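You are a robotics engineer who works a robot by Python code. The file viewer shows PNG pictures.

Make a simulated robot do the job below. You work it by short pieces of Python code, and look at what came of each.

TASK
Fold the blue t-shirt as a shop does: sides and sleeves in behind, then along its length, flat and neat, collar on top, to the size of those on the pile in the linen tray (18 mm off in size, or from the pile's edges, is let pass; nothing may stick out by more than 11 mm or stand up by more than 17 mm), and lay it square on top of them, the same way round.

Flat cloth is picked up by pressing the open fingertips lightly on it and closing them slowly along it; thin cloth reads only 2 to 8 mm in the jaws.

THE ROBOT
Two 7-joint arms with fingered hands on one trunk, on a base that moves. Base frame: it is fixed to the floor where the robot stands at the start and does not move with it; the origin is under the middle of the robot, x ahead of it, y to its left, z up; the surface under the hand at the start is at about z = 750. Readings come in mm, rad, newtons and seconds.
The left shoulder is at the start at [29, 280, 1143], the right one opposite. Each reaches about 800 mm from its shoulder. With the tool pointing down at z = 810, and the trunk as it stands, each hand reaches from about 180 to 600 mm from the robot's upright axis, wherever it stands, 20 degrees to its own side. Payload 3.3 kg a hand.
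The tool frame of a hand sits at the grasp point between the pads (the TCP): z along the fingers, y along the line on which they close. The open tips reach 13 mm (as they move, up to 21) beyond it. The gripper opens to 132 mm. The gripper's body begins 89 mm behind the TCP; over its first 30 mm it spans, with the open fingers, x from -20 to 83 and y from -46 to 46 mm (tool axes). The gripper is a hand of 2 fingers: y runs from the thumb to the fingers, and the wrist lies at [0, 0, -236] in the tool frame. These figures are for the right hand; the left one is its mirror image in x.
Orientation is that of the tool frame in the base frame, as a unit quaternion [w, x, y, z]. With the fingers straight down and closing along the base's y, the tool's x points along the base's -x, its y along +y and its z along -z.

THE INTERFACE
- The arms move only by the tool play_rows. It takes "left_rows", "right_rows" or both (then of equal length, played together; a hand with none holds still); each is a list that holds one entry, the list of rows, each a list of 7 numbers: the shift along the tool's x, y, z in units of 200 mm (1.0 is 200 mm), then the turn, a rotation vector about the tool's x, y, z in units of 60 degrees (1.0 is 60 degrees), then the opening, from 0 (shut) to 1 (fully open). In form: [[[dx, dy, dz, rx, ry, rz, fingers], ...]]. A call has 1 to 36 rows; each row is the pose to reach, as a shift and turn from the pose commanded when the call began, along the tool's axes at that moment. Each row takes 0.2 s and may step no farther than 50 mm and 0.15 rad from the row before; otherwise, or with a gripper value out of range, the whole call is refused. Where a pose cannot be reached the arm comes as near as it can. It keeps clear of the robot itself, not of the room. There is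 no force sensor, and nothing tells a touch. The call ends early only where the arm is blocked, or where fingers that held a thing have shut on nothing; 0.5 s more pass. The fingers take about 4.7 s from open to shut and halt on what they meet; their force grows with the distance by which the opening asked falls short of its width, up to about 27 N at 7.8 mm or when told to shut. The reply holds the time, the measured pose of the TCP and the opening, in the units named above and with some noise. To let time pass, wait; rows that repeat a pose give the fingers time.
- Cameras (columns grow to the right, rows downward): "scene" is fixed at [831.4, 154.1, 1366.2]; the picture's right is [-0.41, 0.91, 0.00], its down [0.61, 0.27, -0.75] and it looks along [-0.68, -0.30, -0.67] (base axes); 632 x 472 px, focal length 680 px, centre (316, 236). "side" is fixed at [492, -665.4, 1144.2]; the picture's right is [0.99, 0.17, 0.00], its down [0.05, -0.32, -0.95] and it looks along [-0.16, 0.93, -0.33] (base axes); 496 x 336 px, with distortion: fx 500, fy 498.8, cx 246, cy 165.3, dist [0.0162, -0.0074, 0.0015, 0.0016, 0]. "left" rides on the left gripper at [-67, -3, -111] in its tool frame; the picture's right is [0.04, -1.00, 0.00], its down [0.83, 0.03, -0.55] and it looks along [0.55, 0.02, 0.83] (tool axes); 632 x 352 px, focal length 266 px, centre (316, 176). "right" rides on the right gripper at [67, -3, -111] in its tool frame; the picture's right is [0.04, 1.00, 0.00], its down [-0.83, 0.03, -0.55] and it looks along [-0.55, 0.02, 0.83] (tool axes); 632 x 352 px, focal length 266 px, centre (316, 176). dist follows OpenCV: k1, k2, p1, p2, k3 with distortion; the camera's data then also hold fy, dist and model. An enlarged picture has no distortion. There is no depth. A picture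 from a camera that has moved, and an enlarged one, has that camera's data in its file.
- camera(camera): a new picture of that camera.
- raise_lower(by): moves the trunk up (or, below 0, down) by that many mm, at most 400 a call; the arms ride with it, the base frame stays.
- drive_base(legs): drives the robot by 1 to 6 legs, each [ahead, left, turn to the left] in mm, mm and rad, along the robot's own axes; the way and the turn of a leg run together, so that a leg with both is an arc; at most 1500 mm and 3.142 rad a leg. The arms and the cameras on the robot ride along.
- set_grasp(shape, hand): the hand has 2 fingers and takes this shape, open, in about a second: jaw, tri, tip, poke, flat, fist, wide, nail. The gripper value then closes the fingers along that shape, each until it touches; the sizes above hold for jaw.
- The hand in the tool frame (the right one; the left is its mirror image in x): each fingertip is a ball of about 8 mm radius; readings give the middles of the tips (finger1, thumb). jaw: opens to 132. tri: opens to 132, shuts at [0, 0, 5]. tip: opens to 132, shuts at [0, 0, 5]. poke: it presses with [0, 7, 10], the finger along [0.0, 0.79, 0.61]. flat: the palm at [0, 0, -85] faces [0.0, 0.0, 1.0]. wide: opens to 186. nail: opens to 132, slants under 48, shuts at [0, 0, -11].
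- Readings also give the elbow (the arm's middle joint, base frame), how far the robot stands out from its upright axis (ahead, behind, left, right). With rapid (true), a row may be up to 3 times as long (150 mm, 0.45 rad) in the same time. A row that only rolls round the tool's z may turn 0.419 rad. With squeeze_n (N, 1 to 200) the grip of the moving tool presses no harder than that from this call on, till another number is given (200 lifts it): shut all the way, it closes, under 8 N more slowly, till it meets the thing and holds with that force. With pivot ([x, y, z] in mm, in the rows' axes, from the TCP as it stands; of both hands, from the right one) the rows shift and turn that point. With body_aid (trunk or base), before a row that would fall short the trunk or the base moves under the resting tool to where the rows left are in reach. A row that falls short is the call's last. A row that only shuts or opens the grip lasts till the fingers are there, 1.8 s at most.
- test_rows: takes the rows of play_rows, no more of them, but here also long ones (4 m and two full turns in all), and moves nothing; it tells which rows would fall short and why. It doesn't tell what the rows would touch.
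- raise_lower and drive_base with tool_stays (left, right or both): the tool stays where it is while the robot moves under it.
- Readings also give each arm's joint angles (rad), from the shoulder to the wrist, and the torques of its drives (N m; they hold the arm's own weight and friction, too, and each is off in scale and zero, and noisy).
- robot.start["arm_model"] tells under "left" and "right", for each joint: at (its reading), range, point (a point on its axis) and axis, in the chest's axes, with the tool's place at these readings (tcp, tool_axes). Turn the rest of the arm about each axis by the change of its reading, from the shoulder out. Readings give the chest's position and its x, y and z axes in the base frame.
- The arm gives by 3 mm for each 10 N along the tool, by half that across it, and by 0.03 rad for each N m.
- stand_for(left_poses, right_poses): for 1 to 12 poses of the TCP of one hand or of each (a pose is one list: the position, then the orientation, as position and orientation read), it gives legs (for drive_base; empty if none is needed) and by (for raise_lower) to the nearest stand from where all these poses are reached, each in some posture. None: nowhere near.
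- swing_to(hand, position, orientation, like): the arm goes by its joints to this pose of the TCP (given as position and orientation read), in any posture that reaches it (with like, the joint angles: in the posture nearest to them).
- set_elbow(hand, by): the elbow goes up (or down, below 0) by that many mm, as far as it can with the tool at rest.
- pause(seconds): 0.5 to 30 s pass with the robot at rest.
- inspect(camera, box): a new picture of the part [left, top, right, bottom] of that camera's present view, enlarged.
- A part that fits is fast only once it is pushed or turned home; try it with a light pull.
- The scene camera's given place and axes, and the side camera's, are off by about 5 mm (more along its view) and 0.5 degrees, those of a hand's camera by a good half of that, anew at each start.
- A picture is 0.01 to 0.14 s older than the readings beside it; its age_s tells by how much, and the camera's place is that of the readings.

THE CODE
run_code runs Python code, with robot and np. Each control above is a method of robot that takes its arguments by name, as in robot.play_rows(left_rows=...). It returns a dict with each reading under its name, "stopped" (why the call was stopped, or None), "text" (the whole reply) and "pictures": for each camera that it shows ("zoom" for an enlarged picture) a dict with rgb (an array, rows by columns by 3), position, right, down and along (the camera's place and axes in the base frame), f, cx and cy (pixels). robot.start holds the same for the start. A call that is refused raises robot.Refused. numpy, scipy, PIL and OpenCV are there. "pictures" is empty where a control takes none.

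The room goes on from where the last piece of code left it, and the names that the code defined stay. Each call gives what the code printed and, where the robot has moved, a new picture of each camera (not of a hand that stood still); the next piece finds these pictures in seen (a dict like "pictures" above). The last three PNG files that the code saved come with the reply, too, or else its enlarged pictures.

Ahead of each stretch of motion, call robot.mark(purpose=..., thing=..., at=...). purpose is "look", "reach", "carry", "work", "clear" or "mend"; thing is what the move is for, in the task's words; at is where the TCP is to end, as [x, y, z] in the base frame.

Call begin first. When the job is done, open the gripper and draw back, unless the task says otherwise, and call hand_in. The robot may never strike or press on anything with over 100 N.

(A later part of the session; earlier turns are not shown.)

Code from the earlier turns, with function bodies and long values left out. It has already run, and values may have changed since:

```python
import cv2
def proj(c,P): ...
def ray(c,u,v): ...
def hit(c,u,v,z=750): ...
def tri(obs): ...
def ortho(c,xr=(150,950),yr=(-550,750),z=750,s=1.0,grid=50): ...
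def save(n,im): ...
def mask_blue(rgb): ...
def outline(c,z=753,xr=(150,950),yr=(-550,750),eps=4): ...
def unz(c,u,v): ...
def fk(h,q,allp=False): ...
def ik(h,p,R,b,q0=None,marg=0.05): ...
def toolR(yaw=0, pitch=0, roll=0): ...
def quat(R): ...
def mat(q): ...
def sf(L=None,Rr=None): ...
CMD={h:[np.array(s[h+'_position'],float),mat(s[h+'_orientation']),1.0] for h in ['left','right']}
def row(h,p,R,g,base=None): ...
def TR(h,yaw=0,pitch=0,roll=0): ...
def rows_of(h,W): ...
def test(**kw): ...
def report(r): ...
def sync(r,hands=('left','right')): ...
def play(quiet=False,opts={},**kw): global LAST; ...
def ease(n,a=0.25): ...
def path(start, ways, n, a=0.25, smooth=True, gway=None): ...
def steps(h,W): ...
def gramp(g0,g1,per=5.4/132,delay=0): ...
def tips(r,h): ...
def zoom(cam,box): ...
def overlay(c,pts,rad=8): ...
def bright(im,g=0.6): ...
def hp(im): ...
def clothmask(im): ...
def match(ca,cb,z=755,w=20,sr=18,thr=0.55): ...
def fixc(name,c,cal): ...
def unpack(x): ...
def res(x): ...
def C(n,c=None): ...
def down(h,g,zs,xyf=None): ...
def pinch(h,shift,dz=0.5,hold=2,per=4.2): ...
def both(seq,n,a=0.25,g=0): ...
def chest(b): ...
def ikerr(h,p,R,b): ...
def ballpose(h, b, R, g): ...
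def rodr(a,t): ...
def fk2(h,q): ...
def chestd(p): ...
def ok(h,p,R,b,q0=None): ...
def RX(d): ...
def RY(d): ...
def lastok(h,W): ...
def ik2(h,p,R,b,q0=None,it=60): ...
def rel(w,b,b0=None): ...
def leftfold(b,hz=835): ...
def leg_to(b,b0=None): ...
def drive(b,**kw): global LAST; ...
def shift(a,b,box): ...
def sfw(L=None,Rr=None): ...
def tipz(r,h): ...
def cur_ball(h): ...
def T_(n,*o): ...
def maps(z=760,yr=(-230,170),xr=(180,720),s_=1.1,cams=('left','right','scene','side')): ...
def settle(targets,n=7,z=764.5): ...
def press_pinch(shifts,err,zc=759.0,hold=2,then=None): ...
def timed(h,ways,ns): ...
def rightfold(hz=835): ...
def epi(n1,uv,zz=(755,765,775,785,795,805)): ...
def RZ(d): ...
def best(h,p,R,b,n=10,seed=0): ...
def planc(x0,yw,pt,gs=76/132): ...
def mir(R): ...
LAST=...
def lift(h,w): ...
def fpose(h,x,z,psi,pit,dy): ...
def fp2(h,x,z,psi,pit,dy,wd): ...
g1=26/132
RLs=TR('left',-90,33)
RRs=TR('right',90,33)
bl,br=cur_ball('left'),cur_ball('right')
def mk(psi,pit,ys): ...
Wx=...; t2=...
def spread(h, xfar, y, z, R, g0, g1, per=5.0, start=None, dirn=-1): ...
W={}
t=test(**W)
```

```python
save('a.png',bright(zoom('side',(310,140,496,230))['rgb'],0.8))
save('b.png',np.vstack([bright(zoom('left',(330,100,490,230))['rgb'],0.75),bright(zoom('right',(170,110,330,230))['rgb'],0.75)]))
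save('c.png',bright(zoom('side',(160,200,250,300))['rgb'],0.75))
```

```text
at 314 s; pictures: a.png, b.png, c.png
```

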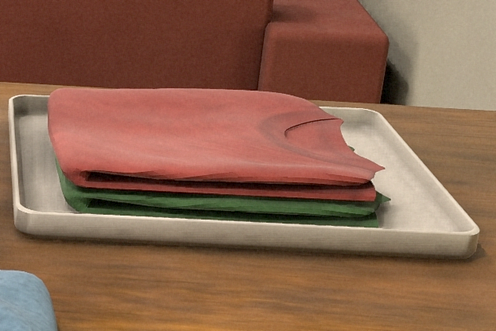

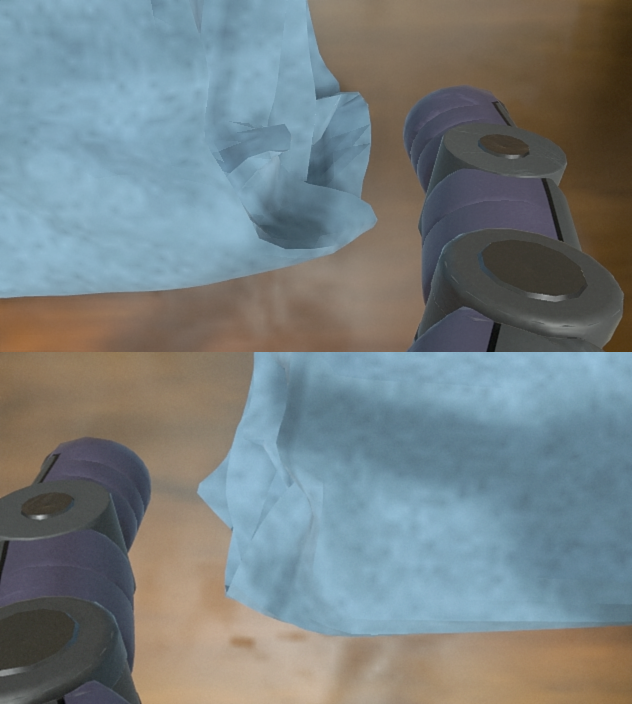

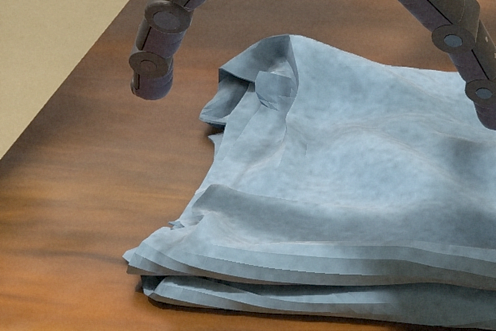

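```python
def spread2(h,pin,u,z,R,g0,g1,per=5.0):
    n=int(np.ceil((g1-g0)*132/per));W=[];pin=np.array(pin,float);u=np.array(u,float)
    for i in range(n):
        g=g0+(g1-g0)*(i+1)/n
        W.append(ballpose(h,list(pin+u*(g*132/2+8.5))+[z],R,g))
    return W
g1=30/132
RL=TR('left',-98,14);uL=np.array([-np.cos(np.radians(8)),np.sin(np.radians(8))]);pinL=np.array([385,84.])
RR=TR('right',92,20);uR=np.array([-1,-0.035]);pinR=np.array([392,-54.])
W1={};W2={}
W1['left']=path(CMD['left'],[ballpose('left',list(pinL+uL*23.5)+[812],RL,g1),ballpose('left',list(pinL+uL*23.5)+[768.2],RL,g1)],20,a=0.2,gway=gramp(1,g1,per=5.6/132))
W1['right']=path(CMD['right'],[ballpose('right',list(pinR+uR*23.5)+[805],RR,g1),ballpose('right',list(pinR+uR*23.5)+[766.5],RR,g1)],20,a=0.2,gway=gramp(1,g1,per=5.6/132))
W2['left']=spread2('left',pinL,uL,767.6,RL,g1,106/132)
w=path(W1['right'][-1],[ballpose('right',list(pinR+[-14,0]+uR*23.5)+[766.3],RR,g1)],4)
W2['right']=w+spread2('right',pinR+[-14,0],uR,766.3,RR,g1,90/132)
n=max(map(len,W2.values()))
for h in W2:
    W2[h]+=[W2[h][-1]]*(n+1-len(W2[h]));p,R,g=W2[h][-1];s=1 if h=='left' else -1
    W2[h]+=path(W2[h][-1],[(p+[3,0,28],R,g),ballpose(h,[400,13+s*70,835],TR(h,-s*90,22),g)],8,gway=gramp(g,60/132,delay=2))
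t=test(**{h:W1[h][-8:]+W2[h] for h in W1});print(len(W2['left']),t)
if 'every row' in t:
    robot.mark(purpose='work',thing='blue t-shirt, smoothing the hem corners',at=[325,92,772])
    r=play(quiet=True,**W1);r=play(**W2)
    pp=maps(z=772,xr=(200,600),yr=(-140,170),s_=1.6)
    save('c.png',bright(zoom('side',(130,180,390,336))['rgb'],0.8))
```

```text
25 every row is in reach
left fingertips at the last pose, as now bent (base frame): [[474.0, 84.0, 835.0], [325.0, 83.0, 835.0]]
right fingertips at the last pose, as now bent (base frame): [[474.0, -58.0, 835.0], [325.0, -58.0, 834.0]]
left [400.4  85.3 839.9] err [0.4 0.4 0.3] rot [0.001 0.002 0.001] w 73.8 [[0.6, 40.8, 4.4], [-0.2, -47.3, 4.9]] q [2.32, 0.326, -2.257, 2.082, -0.494, 0.295, -2.93] tq [13.28, 1.12, 5.43, -1.73, 0.39, -0.05, -0.13] elb [319.0, 363.0, 1229.0]
right [399.8 -59.9 839.4] err [-0.2 -1.  -0.2] rot [-0.001 -0.002  0.001] w 59.8 [[0.3, 37.0, 4.9], [0.2, -39.1, 4.8]] q [2.274, 0.342, -2.182, 2.08, -0.571, 0.276, -2.929] tq [11.05, 1.11, 4.31, -1.01, 0.47, -0.03, -0.14] elb [327.0, -346.0, 1219.0]
t 323.9 stopped None base [54.0, 9.2, 0.004] chest [72.2, 9.5, 1067.2] [0.9967, 0.0037, -0.0809]
at 324 s; pictures: scene, right, left, side, a.png, b.png, c.png
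```

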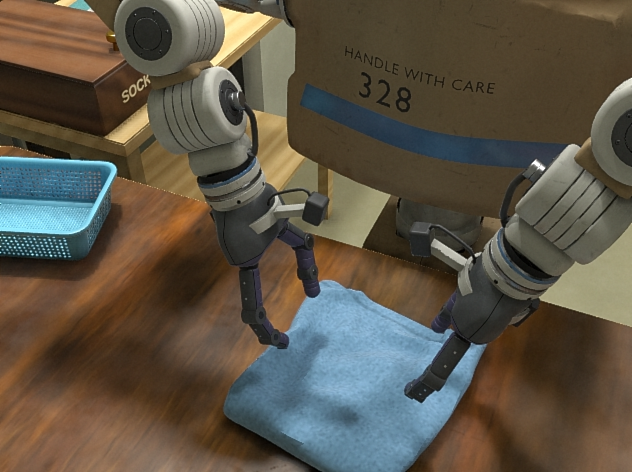

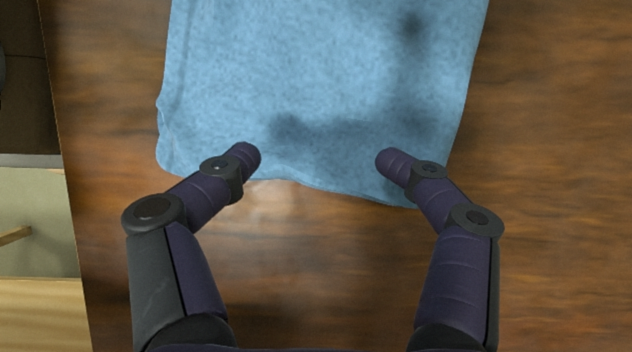

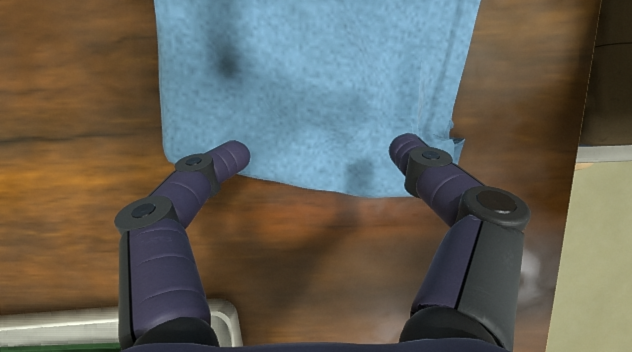

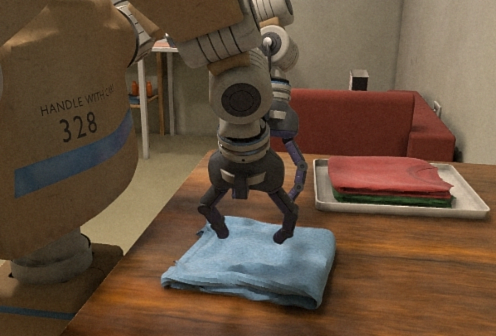

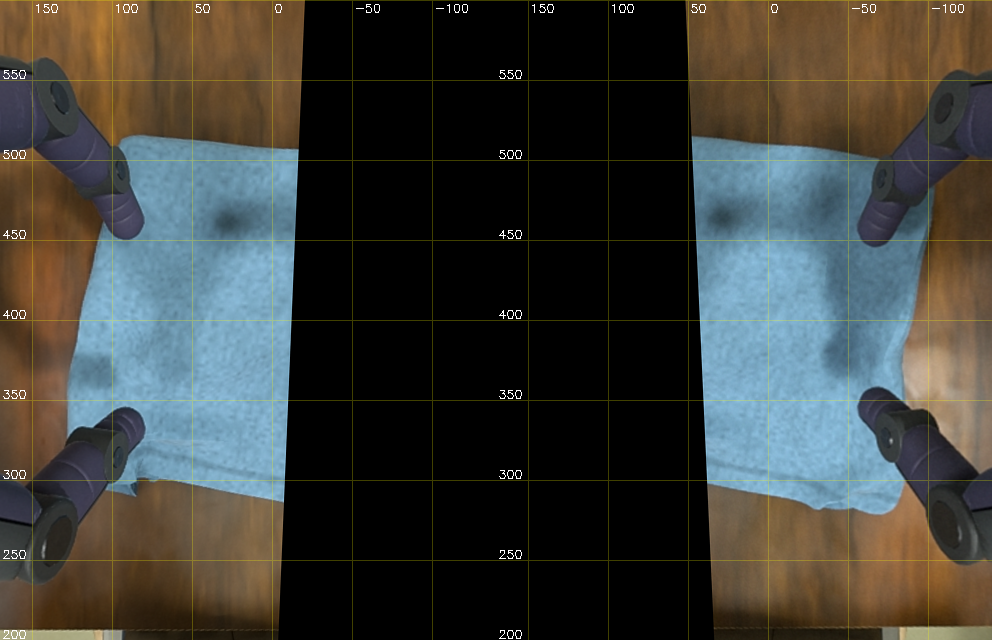

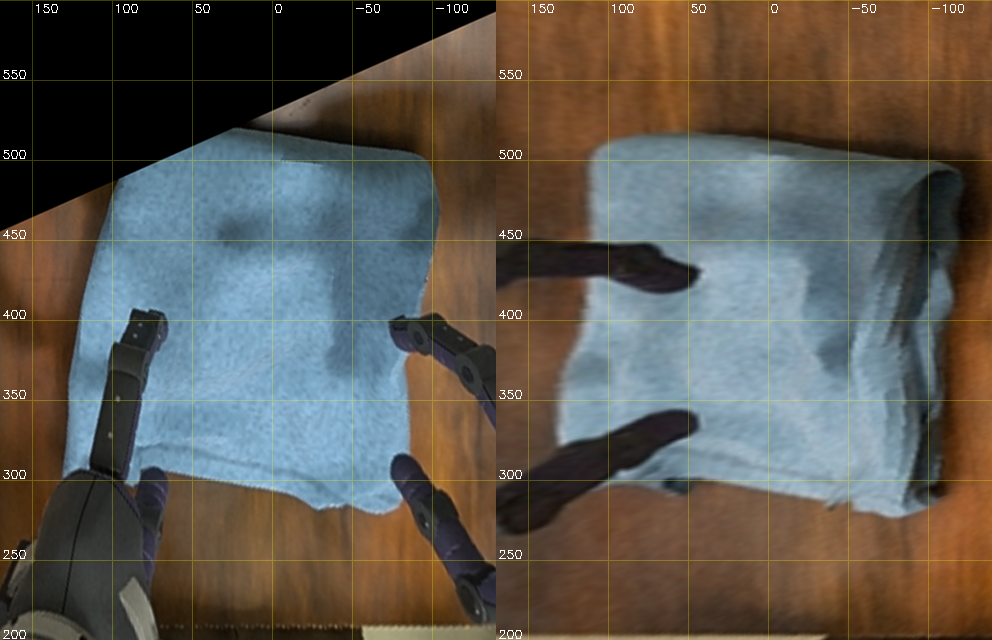

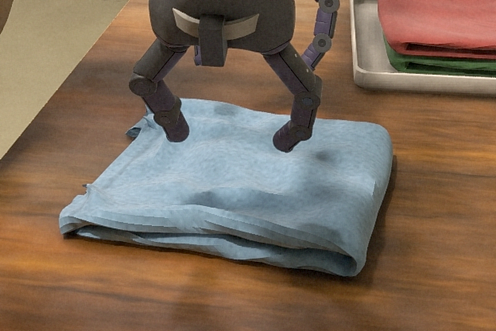

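```python
from scipy.ndimage import gaussian_filter as gf, median_filter as mf
def warp(c,X,Y,z,img):
    uv=proj(c,np.stack([X,Y,np.full_like(X,z)],-1)).astype(np.float32)
    H,Wd=img.shape
    ok=(uv[...,0]>1)&(uv[...,0]<Wd-1)&(uv[...,1]>1)&(uv[...,1]<H-1)
    return cv2.remap(img,uv[...,0]-0.5,uv[...,1]-0.5,cv2.INTER_LINEAR),ok
def sweep(pairs,xr,yr,zs_,sig=7,hp=(1.0,4.0),masks=None):
    xs=np.arange(xr[1],xr[0],-1.);ys=np.arange(yr[1],yr[0],-1.);X,Y=np.meshgrid(xs,ys,indexing='ij')
    cams={id(c):c for p in pairs for c in p}
    G={k:np.log(c['rgb'].astype(np.float32).mean(2)+8) for k,c in cams.items()}
    Mk={k:(masks(c['rgb']) if masks else np.ones(c['rgb'].shape[:2])).astype(np.float32) for k,c in cams.items()}
    S=[]
    for z in zs_:
        Wp={}
        for k,c in cams.items():
            im,ok=warp(c,X,Y,z,G[k]);m,_=warp(c,X,Y,z,Mk[k]);ok=(ok&(m>0.9)).astype(np.float32)
            f=gf(im*ok,hp[0])/(gf(ok,hp[0])+1e-3)-gf(im*ok,hp[1])/(gf(ok,hp[1])+1e-3)
            Wp[k]=(np.clip(f,-0.04,0.04)*ok,ok)
        num=0;den=0
        for a,b in pairs:
            fa,oa=Wp[id(a)];fb,ob=Wp[id(b)];o=oa*ob;w=gf(o,sig)
            n=gf(fa*fb,sig)/np.sqrt(gf(fa*fa*o,sig)*gf(fb*fb*o,sig)+1e-12)
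            w=np.where(w>0.5,w,0);num=num+n*w;den=den+w
        S.append(num/(den+0.2))
    S=np.array(S);k=S.argmax(0)
    return np.array(zs_)[k],S.max(0),xs,ys
def showh(H,Q,xs,ys,lo,hi,thr=0.3,s=2):
    im=cv2.applyColorMap(np.clip((H-lo)/(hi-lo)*255,0,255).astype(np.uint8),cv2.COLORMAP_JET)[...,::-1].copy();im[Q<thr]=40
    im=cv2.resize(im,None,fx=s,fy=s,interpolation=cv2.INTER_NEAREST)
    for i in range(10,len(xs),20):
        for j in range(10,len(ys),20):
            if Q[i,j]>thr: cv2.putText(im,str(int(round(np.median(H[i-3:i+4,j-3:j+4])-750))),(j*s-10,i*s+4),0,0.42,(0,0,0),1,cv2.LINE_AA)
        cv2.putText(im,str(int(xs[i])),(0,i*s+4),0,0.35,(255,255,255),1)
    for j in range(10,len(ys),20): cv2.putText(im,str(int(ys[j])),(j*s-10,10),0,0.35,(255,255,255),1)
    return im
def blue(im):
    im=im.astype(int);return cv2.erode(((im[...,2]>im[...,0]+18)&(im[...,1]>im[...,0]+10)).astype(np.uint8),np.ones((3,3),np.uint8))
sc=C('scene',zoom('scene',(215,270,495,472)))
H,Q,xs,ys=sweep([(pp['left'],sc),(pp['right'],sc),(pp['left'],pp['right'])],(260,540),(-130,150),np.arange(752,800,1.),masks=blue)
save('a.png',showh(H,Q,xs,ys,755,795))
```

```text
at 324 s; pictures: a.png
```

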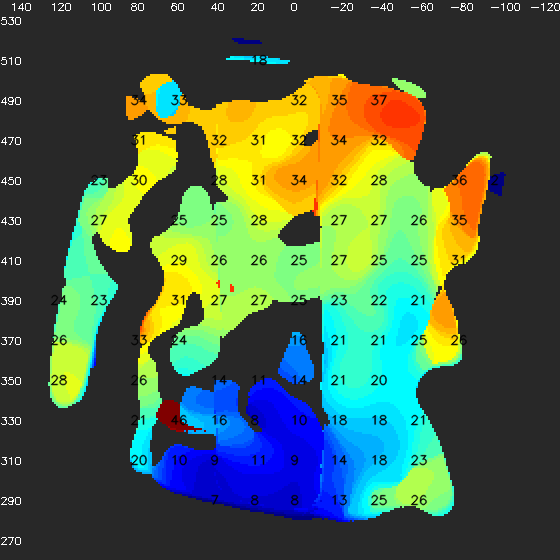

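```python
GP=36/132;ang=-5.6
RPk={'left':RZ(ang)@RY(7.8)@RX(-20)@TR('left',90,0),'right':RZ(ang)@RY(7.8)@RX(20)@TR('right',-90,0)}
cen={'left':[516,61],'right':[503,-71]}
W={}
for h in CMD:
    s=1 if h=='left' else -1
    W[h]=path(CMD[h],[ballpose(h,[435,13+s*72,842],RX(-s*20)@TR(h,-s*30,0),GP),ballpose(h,[475,5+s*72,838],RX(-s*20)@TR(h,s*30,0),GP),ballpose(h,cen[h]+[812],RPk[h],GP)],27,a=0.15,gway=gramp(CMD[h][2],GP,per=3.2/132))
t=test(**W);print(steps('left',W['left']),steps('right',W['right']),t)
b=(-25,345,0.03,-75)
for nm,p,ry in (('touch',[720,440,1020],-60),('touch',[720,440,1020],-70),('end',[512,425,812],-55),('end',[512,425,812],-40),('carry',[440,420,1050],-20),('carry',[440,420,1050],-45)):
    for h in CMD:
        s=1 if h=='left' else -1
        R=RZ(4.7)@RY(ry)@RX(-s*20)@TR(h,s*90,0);pp_=np.array(p)+[0,(0 if s>0 else -132),0]
        q,e,cl,P=best(h,pp_,R,b,n=4);print(nm,ry,h,f'e{e:.0f} cl{cl:.0f}',np.round(q,2))
if 'every row' in t:
    robot.mark(purpose='reach',thing='blue t-shirt, folded edge',at=[516,63,817])
    r=play(**W)
    pp=maps(z=768,xr=(400,600),yr=(-140,130),s_=2.2,cams=('left','right'))
    save('c.png',bright(zoom('side',(230,190,400,320))['rgb'],0.8))
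```

```text
[7.521 0.135] [6.065 0.143] every row is in reach
left fingertips at the last pose, as now bent (base frame): [[475.0, 66.0, 818.0], [562.0, 57.0, 806.0]]
right fingertips at the last pose, as now bent (base frame): [[465.0, -68.0, 817.0], [541.0, -76.0, 807.0]]
touch -60 left e0 cl187 [ 1.93  0.02 -1.9   0.67 -0.59  0.   -0.88]
touch -60 right e0 cl187 [ 1.92  0.02 -1.91  0.65 -0.54  0.1  -0.94]
touch -70 left e0 cl205 [ 1.85  0.16 -1.8   0.95 -0.43 -0.31 -1.01]
touch -70 right e0 cl205 [ 1.88  0.15 -1.92  0.94 -0.34 -0.18 -0.97]
end -55 left e0 cl187 [ 1.64  0.39 -1.92  1.88 -0.57 -0.93 -0.6 ]
end -55 right e0 cl193 [ 1.73  0.43 -2.07  1.91 -0.34 -0.82 -0.73]
end -40 left e0 cl208 [ 1.79  0.33 -1.91  1.75 -0.77 -0.51 -0.35]
end -40 right e0 cl215 [ 1.76  0.41 -1.88  1.77 -0.71 -0.46 -0.52]
carry -20 left e0 cl227 [ 2.33  0.25 -1.62  1.45 -1.31  0.42 -0.22]
carry -20 right e0 cl232 [ 2.29  0.3  -1.56  1.45 -1.35  0.43 -0.36]
carry -45 left e0 cl180 [ 2.29  0.35 -1.51  1.98 -1.32 -0.13  0.06]
carry -45 right e0 cl185 [ 2.5   0.44 -1.83  2.05 -0.95 -0.03 -0.02]
left [517.9  63.2 816.5] err [ 1.1  0.6 -0.2] rot [ 0.    -0.001  0.   ] w 36.0 [[-0.2, 26.2, 5.8], [-0.3, -27.0, 5.2]] q [1.916, 0.038, -2.014, 1.04, -1.066, 0.75, -0.503] tq [17.47, 1.15, 5.44, -1.84, 0.22, 0.26, -0.13] elb [372.0, 276.0, 1132.0]
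right [504.  -73.6 816.5] err [ 0.5 -0.8 -0.2] rot [0.004 0.001 0.005] w 36.7 [[0.0, 26.3, 5.4], [0.3, -26.8, 4.8]] q [1.901, 0.274, -1.873, 1.363, -1.075, 0.524, -0.246] tq [15.36, 0.87, 5.24, -0.48, 0.26, 0.11, -0.11] elb [370.0, -323.0, 1130.0]
t 330.1 stopped None base [54.0, 9.2, 0.004] chest [73.5, 9.1, 1066.4] [0.9966, 0.0037, -0.0824]
at 330 s; pictures: scene, right, left, side, a.png, c.png
```

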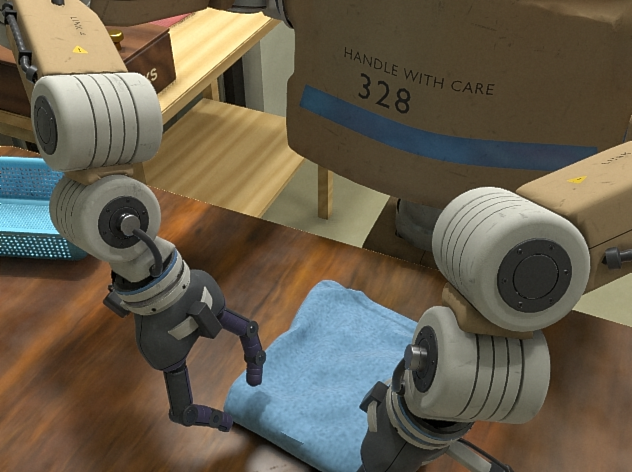

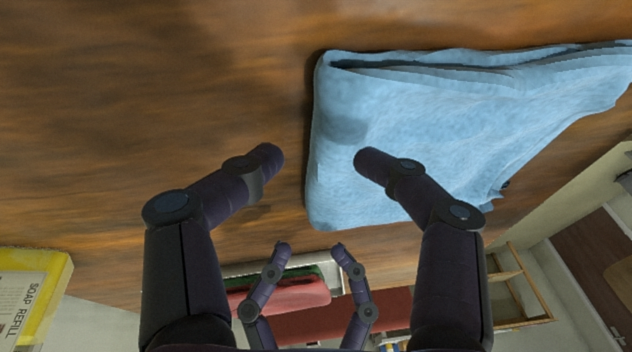

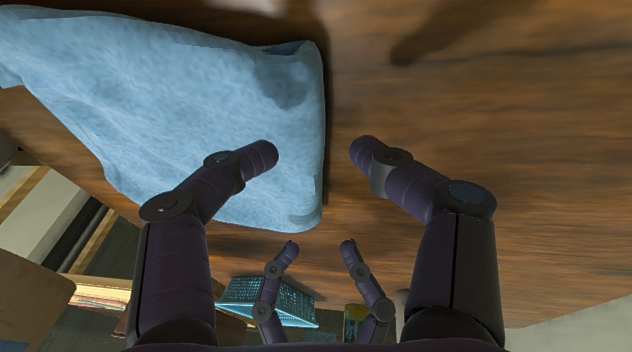

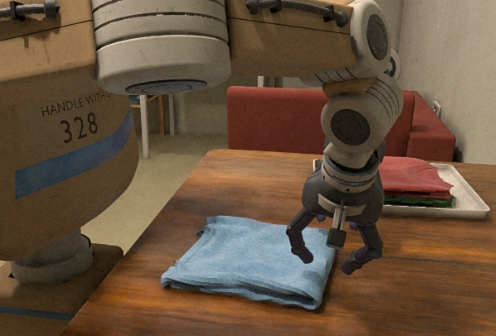

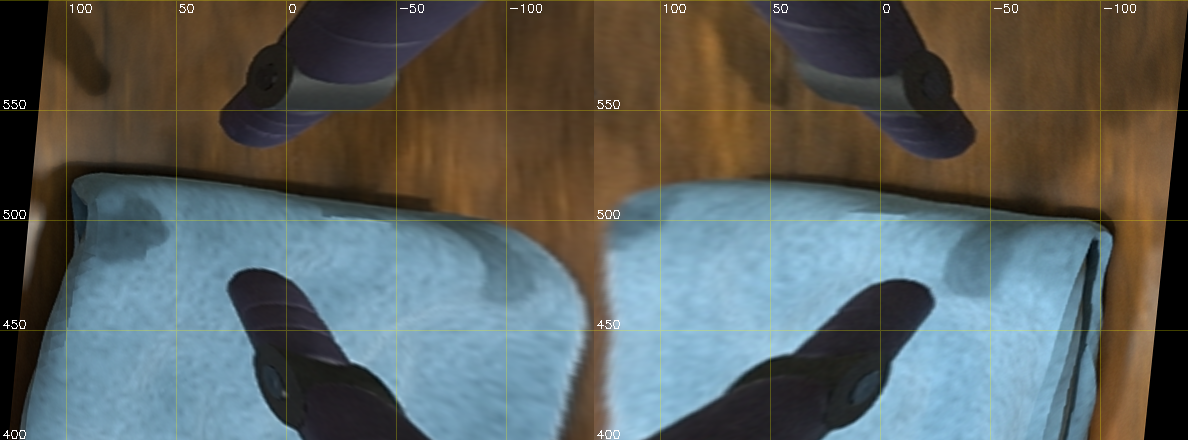

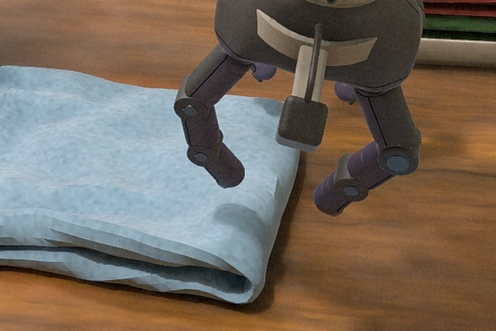

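```python
cen={'left':[521,62],'right':[504,-70]}
W={}
for h in CMD:
    R=RPk[h];u=RZ(ang)@RY(7.8)@np.array([-1.,0,0])
    w=path(CMD[h],[ballpose(h,cen[h]+[790],R,GP),ballpose(h,cen[h]+[762.8],R,GP)],7,a=0.35)
    p0=w[-1][0];n=9
    for i in range(n):
        f=(i+1)/n;w.append((p0+u*14*min(1,f*36/28),R,GP*(1-f)))
    w+=[w[-1]]*2
    w+=path(w[-1],[(w[-1][0]+[-8,1,45],R,0)],5,a=0.3)
    W[h]=w
t=test(**W);print(t)
if 'every row' in t:
    robot.mark(purpose='reach',thing='blue t-shirt, folded edge',at=[507,65,769])
    r=play(**W)
    save('a.png',np.vstack([bright(zoom(n,(160,40,480,218))['rgb'],0.75) for n in ('left','right')]))
    save('c.png',bright(zoom('side',(140,180,400,330))['rgb'],0.8))
```

```text
every row is in reach
left fingertips at the last pose, as now bent (base frame): [[474.0, 67.0, 813.0], [526.0, 62.0, 806.0]]
right fingertips at the last pose, as now bent (base frame): [[456.0, -66.0, 813.0], [509.0, -71.0, 807.0]]
left [499.8  66.5 814.4] err [-0.2  0.5  0. ] rot [ 0.    -0.001  0.   ] w 9.2 [[-0.3, 7.0, 1.4], [-0.2, -10.0, 3.1]] q [1.909, 0.117, -1.939, 1.194, -1.08, 0.651, -0.445] tq [16.69, 0.8, 6.15, -2.5, 0.15, 0.27, -0.13] elb [372.0, 298.0, 1131.0]
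right [483.1 -70.  814.3] err [ 0.4 -0.6 -0.1] rot [0.004 0.001 0.005] w 10.5 [[-0.2, 6.1, 2.2], [0.0, -9.9, 2.8]] q [1.883, 0.319, -1.819, 1.491, -1.086, 0.45, -0.176] tq [14.91, 0.17, 5.62, -0.23, 0.21, 0.15, -0.09] elb [368.0, -335.0, 1125.0]
t 335.7 stopped None base [54.0, 9.2, 0.004] chest [73.4, 9.2, 1066.4] [0.9966, 0.0037, -0.0823]
at 336 s; pictures: scene, right, left, side, a.png, c.png
```

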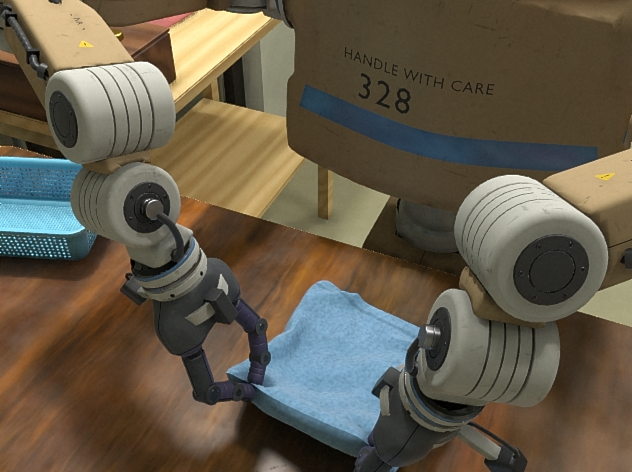

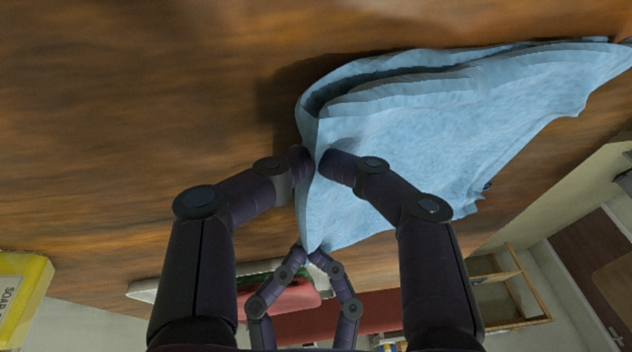

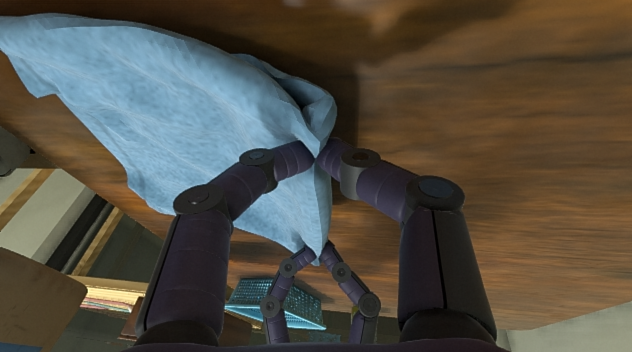

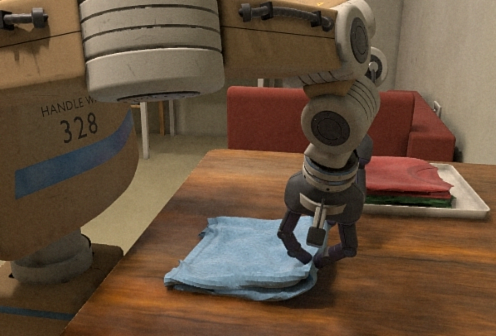

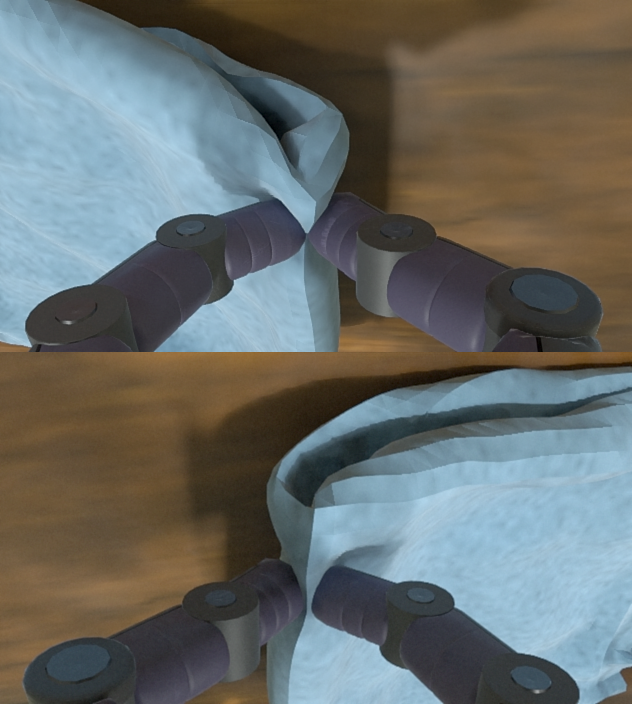

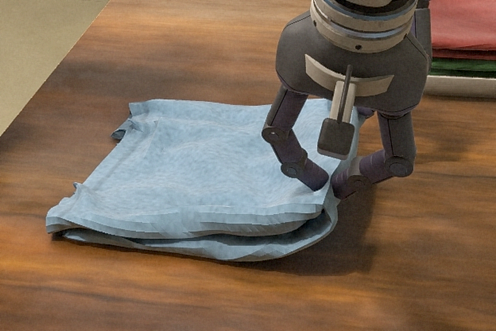

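```python
bl,br=cur_ball('left'),cur_ball('right');HS=np.linalg.norm(bl-br)/2;c0=(bl+br)/2
al0=np.degrees(np.arctan2(-(bl-br)[0],(bl-br)[1]));DA=ang-al0;print(c0,HS,al0)
def pk(h,c,al,be,g=0,hs=None):
    s=1 if h=='left' else -1;a=np.radians(al)
    return ballpose(h,np.array(c,float)+s*(hs or HS)*np.array([-np.sin(a),np.cos(a),0]),RZ(al+DA)@RY(be)@RX(-s*20)@TR(h,s*90,0),g)
W={h:path(CMD[h],[pk(h,[450,0,895],-4,4),pk(h,[425,4,975],0,-5),pk(h,[440,8,1055],3,-20)],16) for h in CMD}
t=test(**W);print(steps('left',W['left']),t)
if 'every row' in t:
    robot.mark(purpose='carry',thing='blue t-shirt',at=[512,425,815])
    r=play(**W)
    save('c.png',bright(zoom('side',(150,30,400,290))['rgb'],0.8))
```

```text
[490.69572844  -1.64647934 809.70001801] 66.54509749034861 -7.338606336236236
[23.729  0.068] every row is in reach
left fingertips at the last pose, as now bent (base frame): [[429.0, 76.0, 1055.0], [445.0, 77.0, 1060.0]]
right fingertips at the last pose, as now bent (base frame): [[436.0, -61.0, 1055.0], [452.0, -60.0, 1060.0]]
left [ 433.9   77.2 1059.7] err [-0.9  1.2  0.3] rot [-0.005 -0.002  0.001] w 9.2 [[-0.3, 7.0, 1.4], [-0.2, -10.0, 3.1]] q [2.522, 0.377, -1.581, 1.892, -1.225, 0.482, 0.188] tq [10.5, 1.33, 5.42, -3.51, 0.2, -0.38, -0.11] elb [267.0, 371.0, 1283.0]
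right [ 441.8  -61.5 1059.3] err [-0.2 -1.2 -0.1] rot [ 0.001 -0.004  0.   ] w 10.5 [[-0.2, 6.1, 2.2], [0.0, -9.9, 2.8]] q [2.492, 0.426, -1.606, 1.85, -1.187, 0.525, -0.033] tq [9.54, 1.26, 4.43, -2.44, 0.3, -0.38, -0.09] elb [274.0, -365.0, 1274.0]
t 339.6 stopped None base [54.0, 9.2, 0.004] chest [71.6, 9.4, 1067.7] [0.9968, 0.0037, -0.0801]
at 340 s; pictures: scene, right, left, side, c.png
```

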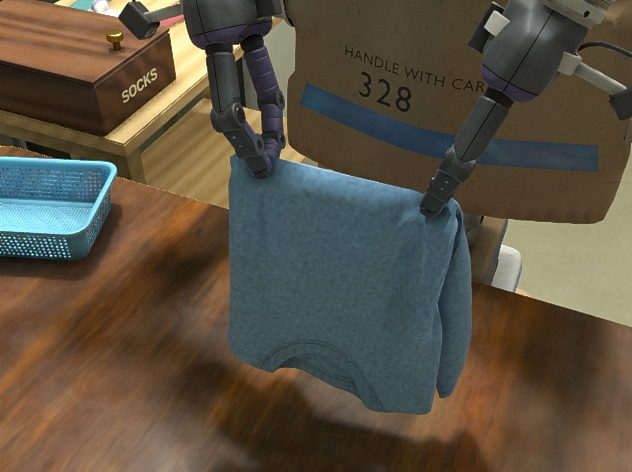

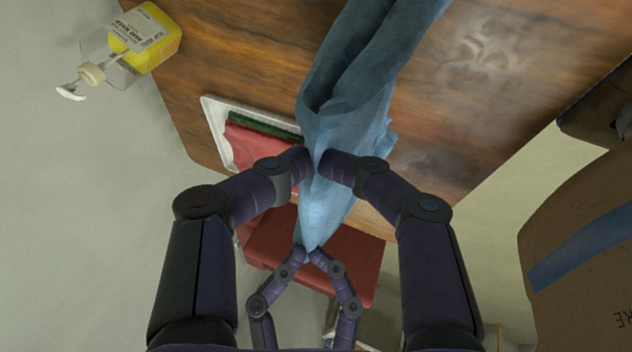

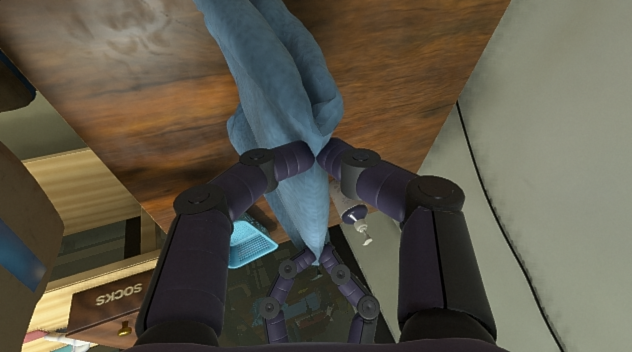

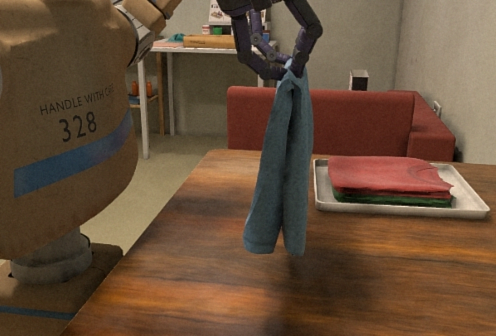

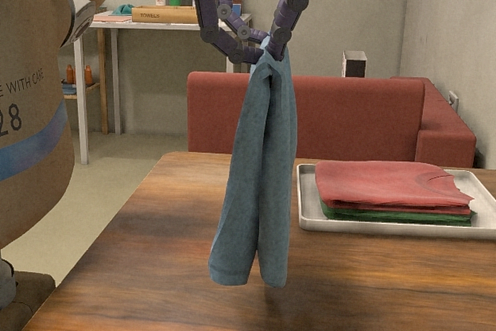

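```python
sc=C('scene');sd=C('side')
def hitp(c,u,v,ax,val):
    d=ray(c,u,v);return c['position']+d*(val-c['position'][ax])/d[ax]
for nm,uv in (('hem near',(245,250)),('hem far',(275,254)),('collar near',(286,251)),('collar far',(304,255))):
    print(nm,np.round(hitp(sd,*uv,1,-88)))
for nm,uv in (('R corner',(229,347)),('R tip',(272,373)),('L tip',(372,410)),('L corner',(430,413)),('L hem',(447,398)),('top R',(232,155)),('top L',(458,200))):
    print(nm,[np.round(hitp(sc,*uv,0,x)) for x in (420,440,455)])
L=[(pk('left',c,4.7,be)[0],pk('left',c,4.7,be)[1]) for c,be in (([720,378,1020],-65),([512,360,812],-50))]
Rr=[(pk('right',c,4.7,be)[0],pk('right',c,4.7,be)[1]) for c,be in (([720,378,1020],-65),([512,360,812],-50))]
print(sfw(L,Rr));print({k:v for k,v in LAST.items() if 'stand' in k or 'out' in k})
save('a.png',bright(zoom('scene',(200,130,500,430))['rgb'],0.7))
```

```text
hem near [397. -88. 829.]
hem far [436. -88. 827.]
collar near [450. -88. 832.]
collar far [474. -88. 829.]
R corner [array([ 420., -135.,  767.]), array([ 440., -121.,  797.]), array([ 455., -111.,  818.])]
R tip [array([420., -82., 748.]), array([440., -70., 778.]), array([455., -62., 801.])]
L tip [array([420.,  38., 748.]), array([440.,  44., 778.]), array([455.,  48., 801.])]
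L corner [array([420.,  99., 779.]), array([440., 102., 807.]), array([455., 104., 829.])]
L hem [array([420., 113., 812.]), array([440., 115., 839.]), array([455., 117., 860.])]
top R [array([ 420., -106., 1038.]), array([ 440.,  -93., 1054.]), array([ 455.,  -83., 1066.])]
top L [array([ 420.,   90., 1052.]), array([ 440.,   94., 1067.]), array([ 455.,   96., 1079.])]
(array([-22., 384.]), 0, 0.0)
{"left joints allow a turn about the tool's z of": [3.316, -2.793], "right joints allow a turn about the tool's z of": [2.967, -3.142], 'stands out': [430.0, 310.0, 410.0, 430.0]}
at 341 s; pictures: scene, side, a.png
```

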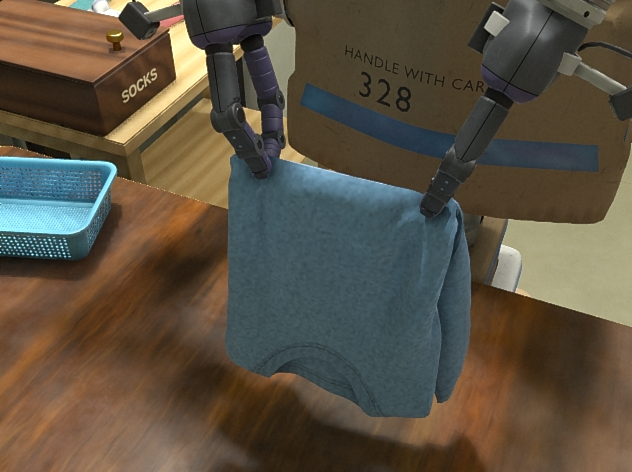

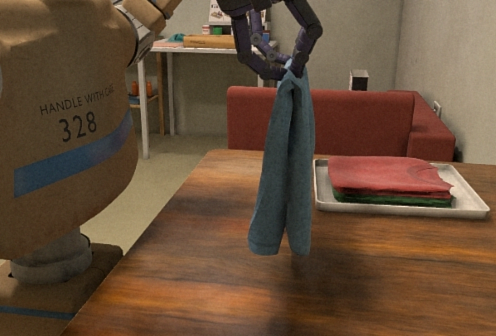

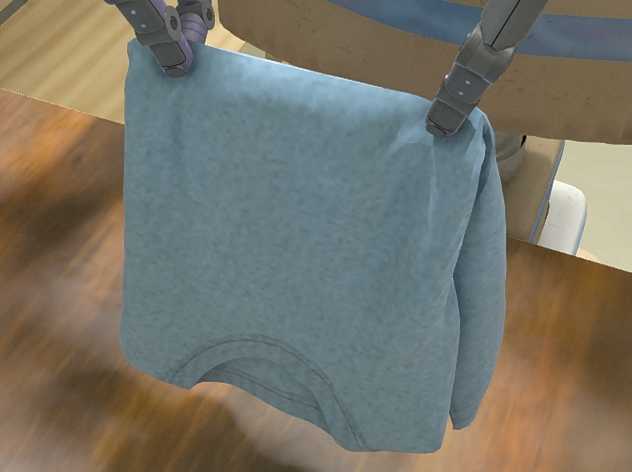

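```python
b0=LAST['robot x, y, heading'];b1=(-27,95,0.01);b2=(-27,368,0.02)
legs=[leg_to(b1,b0),leg_to(b2,b1)];print(legs)
robot.mark(purpose='carry',thing='blue t-shirt',at=[512,425,815])
r=robot.drive_base(legs=legs);LAST=r;sync(r);report(r);print(r['text'] if r['stopped'] else '')
pp=maps(z=792,xr=(440,820),yr=(200,540),s_=1.7)
```

```text
[[-80.39754100924884, 86.3650228255706, 0.006], [4.0948635011378895, 272.970425451206, 0.01]]
left [ 352.6  447.  1059.3] err [0. 0. 0.] rot [0. 0. 0.] w 9.2 [[-0.3, 7.0, 1.4], [-0.2, -10.0, 3.1]] q [2.522, 0.375, -1.583, 1.885, -1.227, 0.487, 0.185] tq [10.39, 1.14, 5.64, -3.62, 0.32, -0.28, -0.16] elb [180.0, 737.0, 1283.0]
right [ 362.9  308.4 1059.1] err [0. 0. 0.] rot [0. 0. 0.] w 10.5 [[-0.2, 6.1, 2.2], [0.0, -9.9, 2.8]] q [2.492, 0.426, -1.606, 1.85, -1.187, 0.525, -0.031] tq [10.11, 0.99, 4.47, -2.52, 0.3, -0.37, -0.12] elb [201.0, 1.0, 1274.0]
t 344.1 stopped None base [-29.5, 366.5, 0.024] chest [-8.5, 371.6, 1067.7] [0.9965, 0.0238, -0.0802]
at 344 s; pictures: scene, right, left, side, a.png, b.png
```

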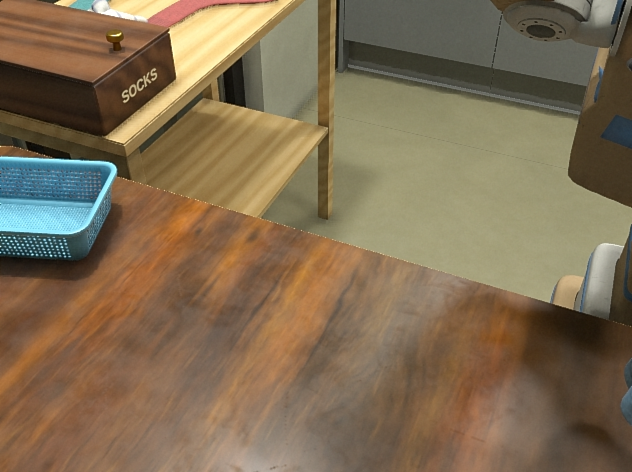

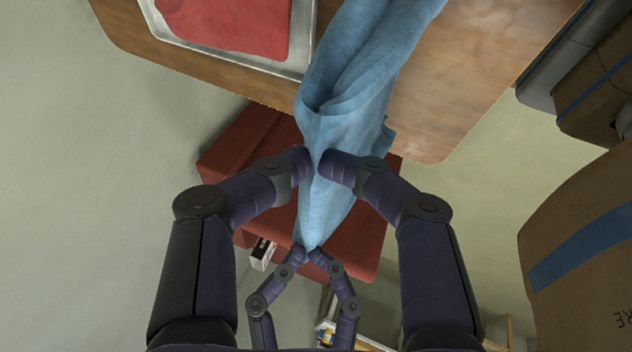

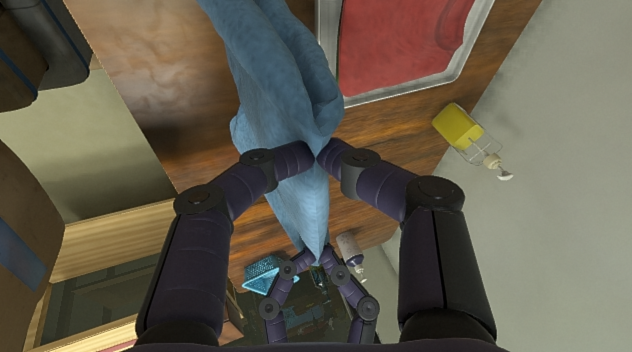

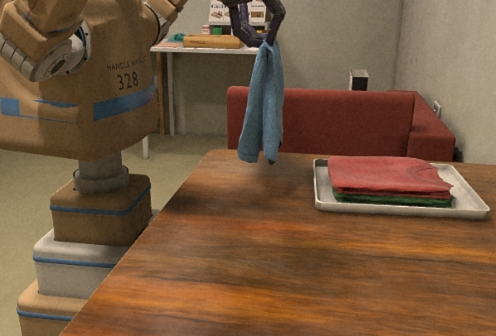

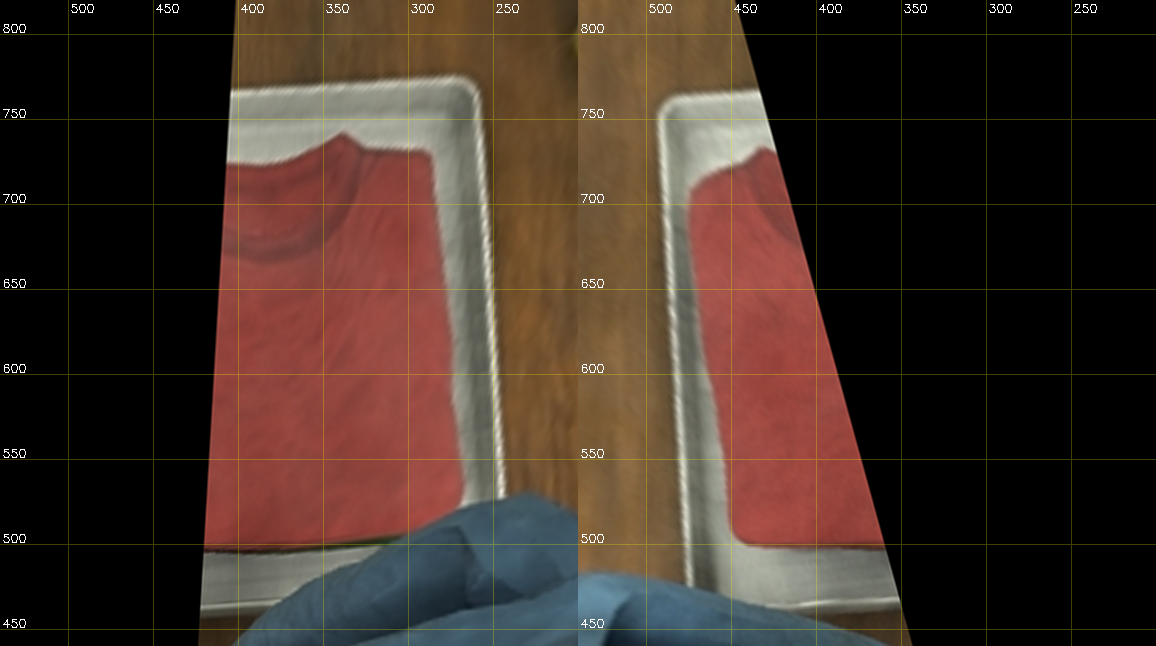

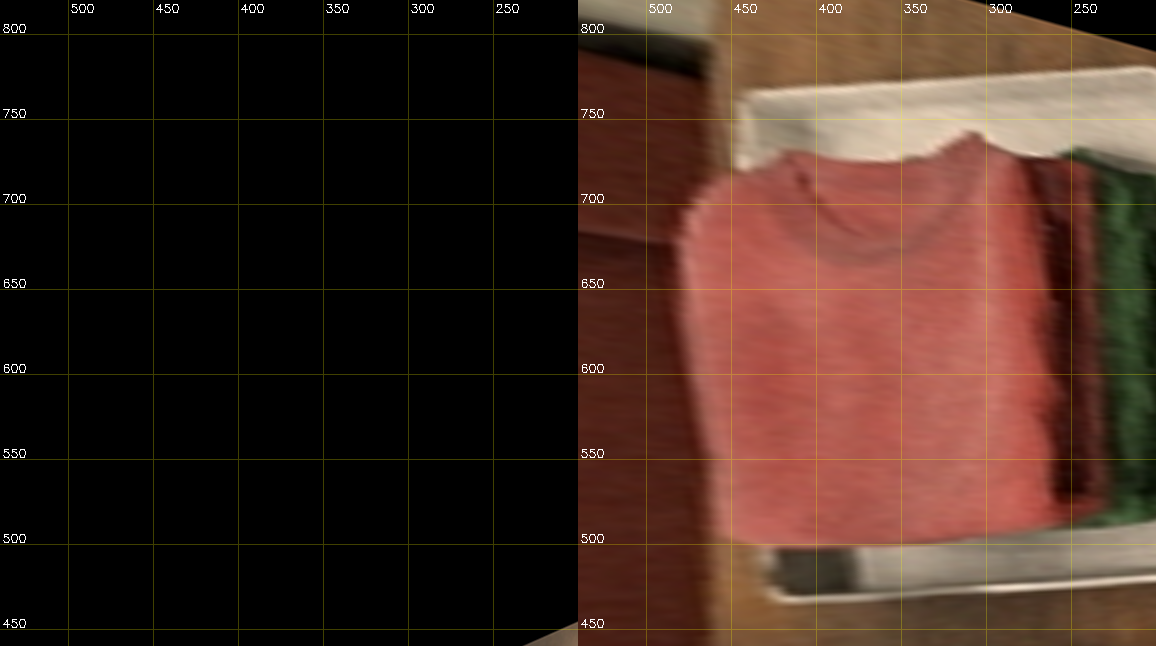

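```python
AL=5.3
def cy(x): return 359+0.095*(x-515)+3
def lp(h,x,z,be,g=0,dy=0): return pk(h,[x,cy(x)+dy,z],AL,be,g)
W={h:path(CMD[h],[lp(h,560,1062,-45),lp(h,738,1042,-68)],20,a=0.3) for h in CMD}
WD={h:path(W[h][-1],[lp(h,728,1003,-68),lp(h,698,985,-66),lp(h,658,958,-62),lp(h,606,908,-58),lp(h,559,860,-58),lp(h,528,829,-62),lp(h,514,814,-65)],14) for h in CMD}
t=test(**{h:W[h]+WD[h] for h in CMD});print(steps('left',W['left']),t)
if 'every row' in t:
    robot.mark(purpose='carry',thing='blue t-shirt',at=[511,430,817])
    r=play(**W)
    save('c.png',bright(zoom('side',(340,20,496,230))['rgb'],0.8))
```

```text
[26.98  0.06] every row is in reach
left fingertips at the last pose, as now bent (base frame): [[503.0, 427.0, 809.0], [511.0, 428.0, 824.0]]
right fingertips at the last pose, as now bent (base frame): [[515.0, 294.0, 810.0], [523.0, 295.0, 824.0]]
left [ 728.5  448.7 1044.2] err [ 1.2 -1.9  0.4] rot [ 0.001  0.005 -0.005] w 8.8 [[-0.3, 7.0, 1.4], [-0.1, -8.7, 3.0]] q [2.023, -0.009, -2.084, 0.798, -0.468, -0.131, -0.689] tq [19.0, 1.45, 4.69, -3.61, 0.96, -0.48, -0.22] elb [278.0, 631.0, 1160.0]
right [ 739.3  314.4 1044.5] err [-0.7 -0.3  0.7] rot [ 0.002 -0.002 -0.   ] w 10.5 [[-0.2, 6.1, 2.2], [0.0, -9.9, 2.8]] q [1.939, 0.105, -1.95, 0.719, -0.354, 0.077, -0.986] tq [18.1, 1.17, 4.19, -1.54, 1.28, -0.39, -0.12] elb [297.0, 94.0, 1141.0]
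t 351.2 stopped None base [-29.5, 366.3, 0.024] chest [-6.1, 370.9, 1067.2] [0.9963, 0.0236, -0.0825]
at 351 s; pictures: scene, right, left, side, c.png
```

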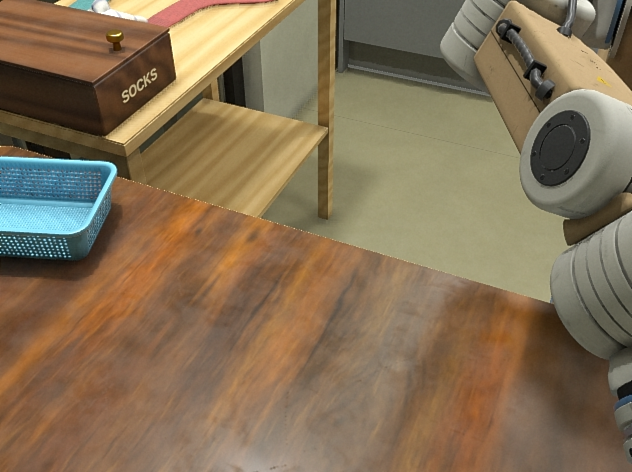

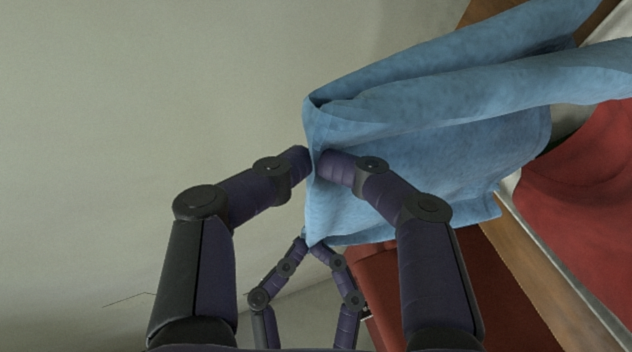

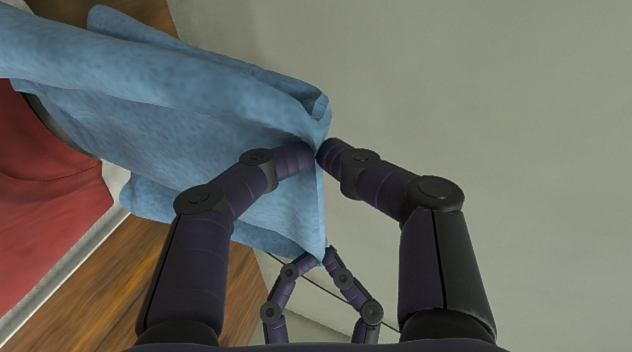

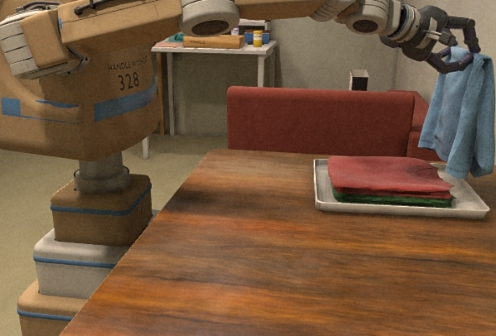

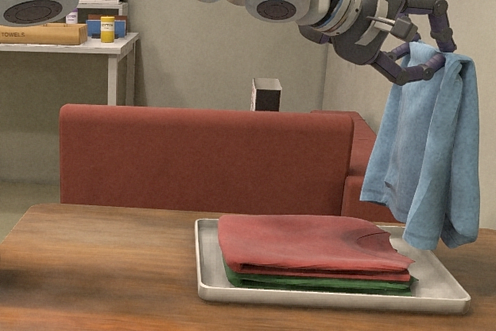

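```python
z1=zoom('side',(400,125,496,205));sd=C('side',z1)
save('a.png',cv2.resize(bright(z1['rgb'],0.8),None,fx=2,fy=2,interpolation=cv2.INTER_CUBIC))
pl=C('left',robot.camera(camera='left')['pictures']['left']);pr=C('right',robot.camera(camera='right')['pictures']['right'])
save('b.png',np.vstack([bright(pl['rgb'],0.8),bright(pr['rgb'],0.8)]))
print(z1['rgb'].shape)
```

```text
(331, 496, 3)
at 352 s; pictures: a.png, b.png
```

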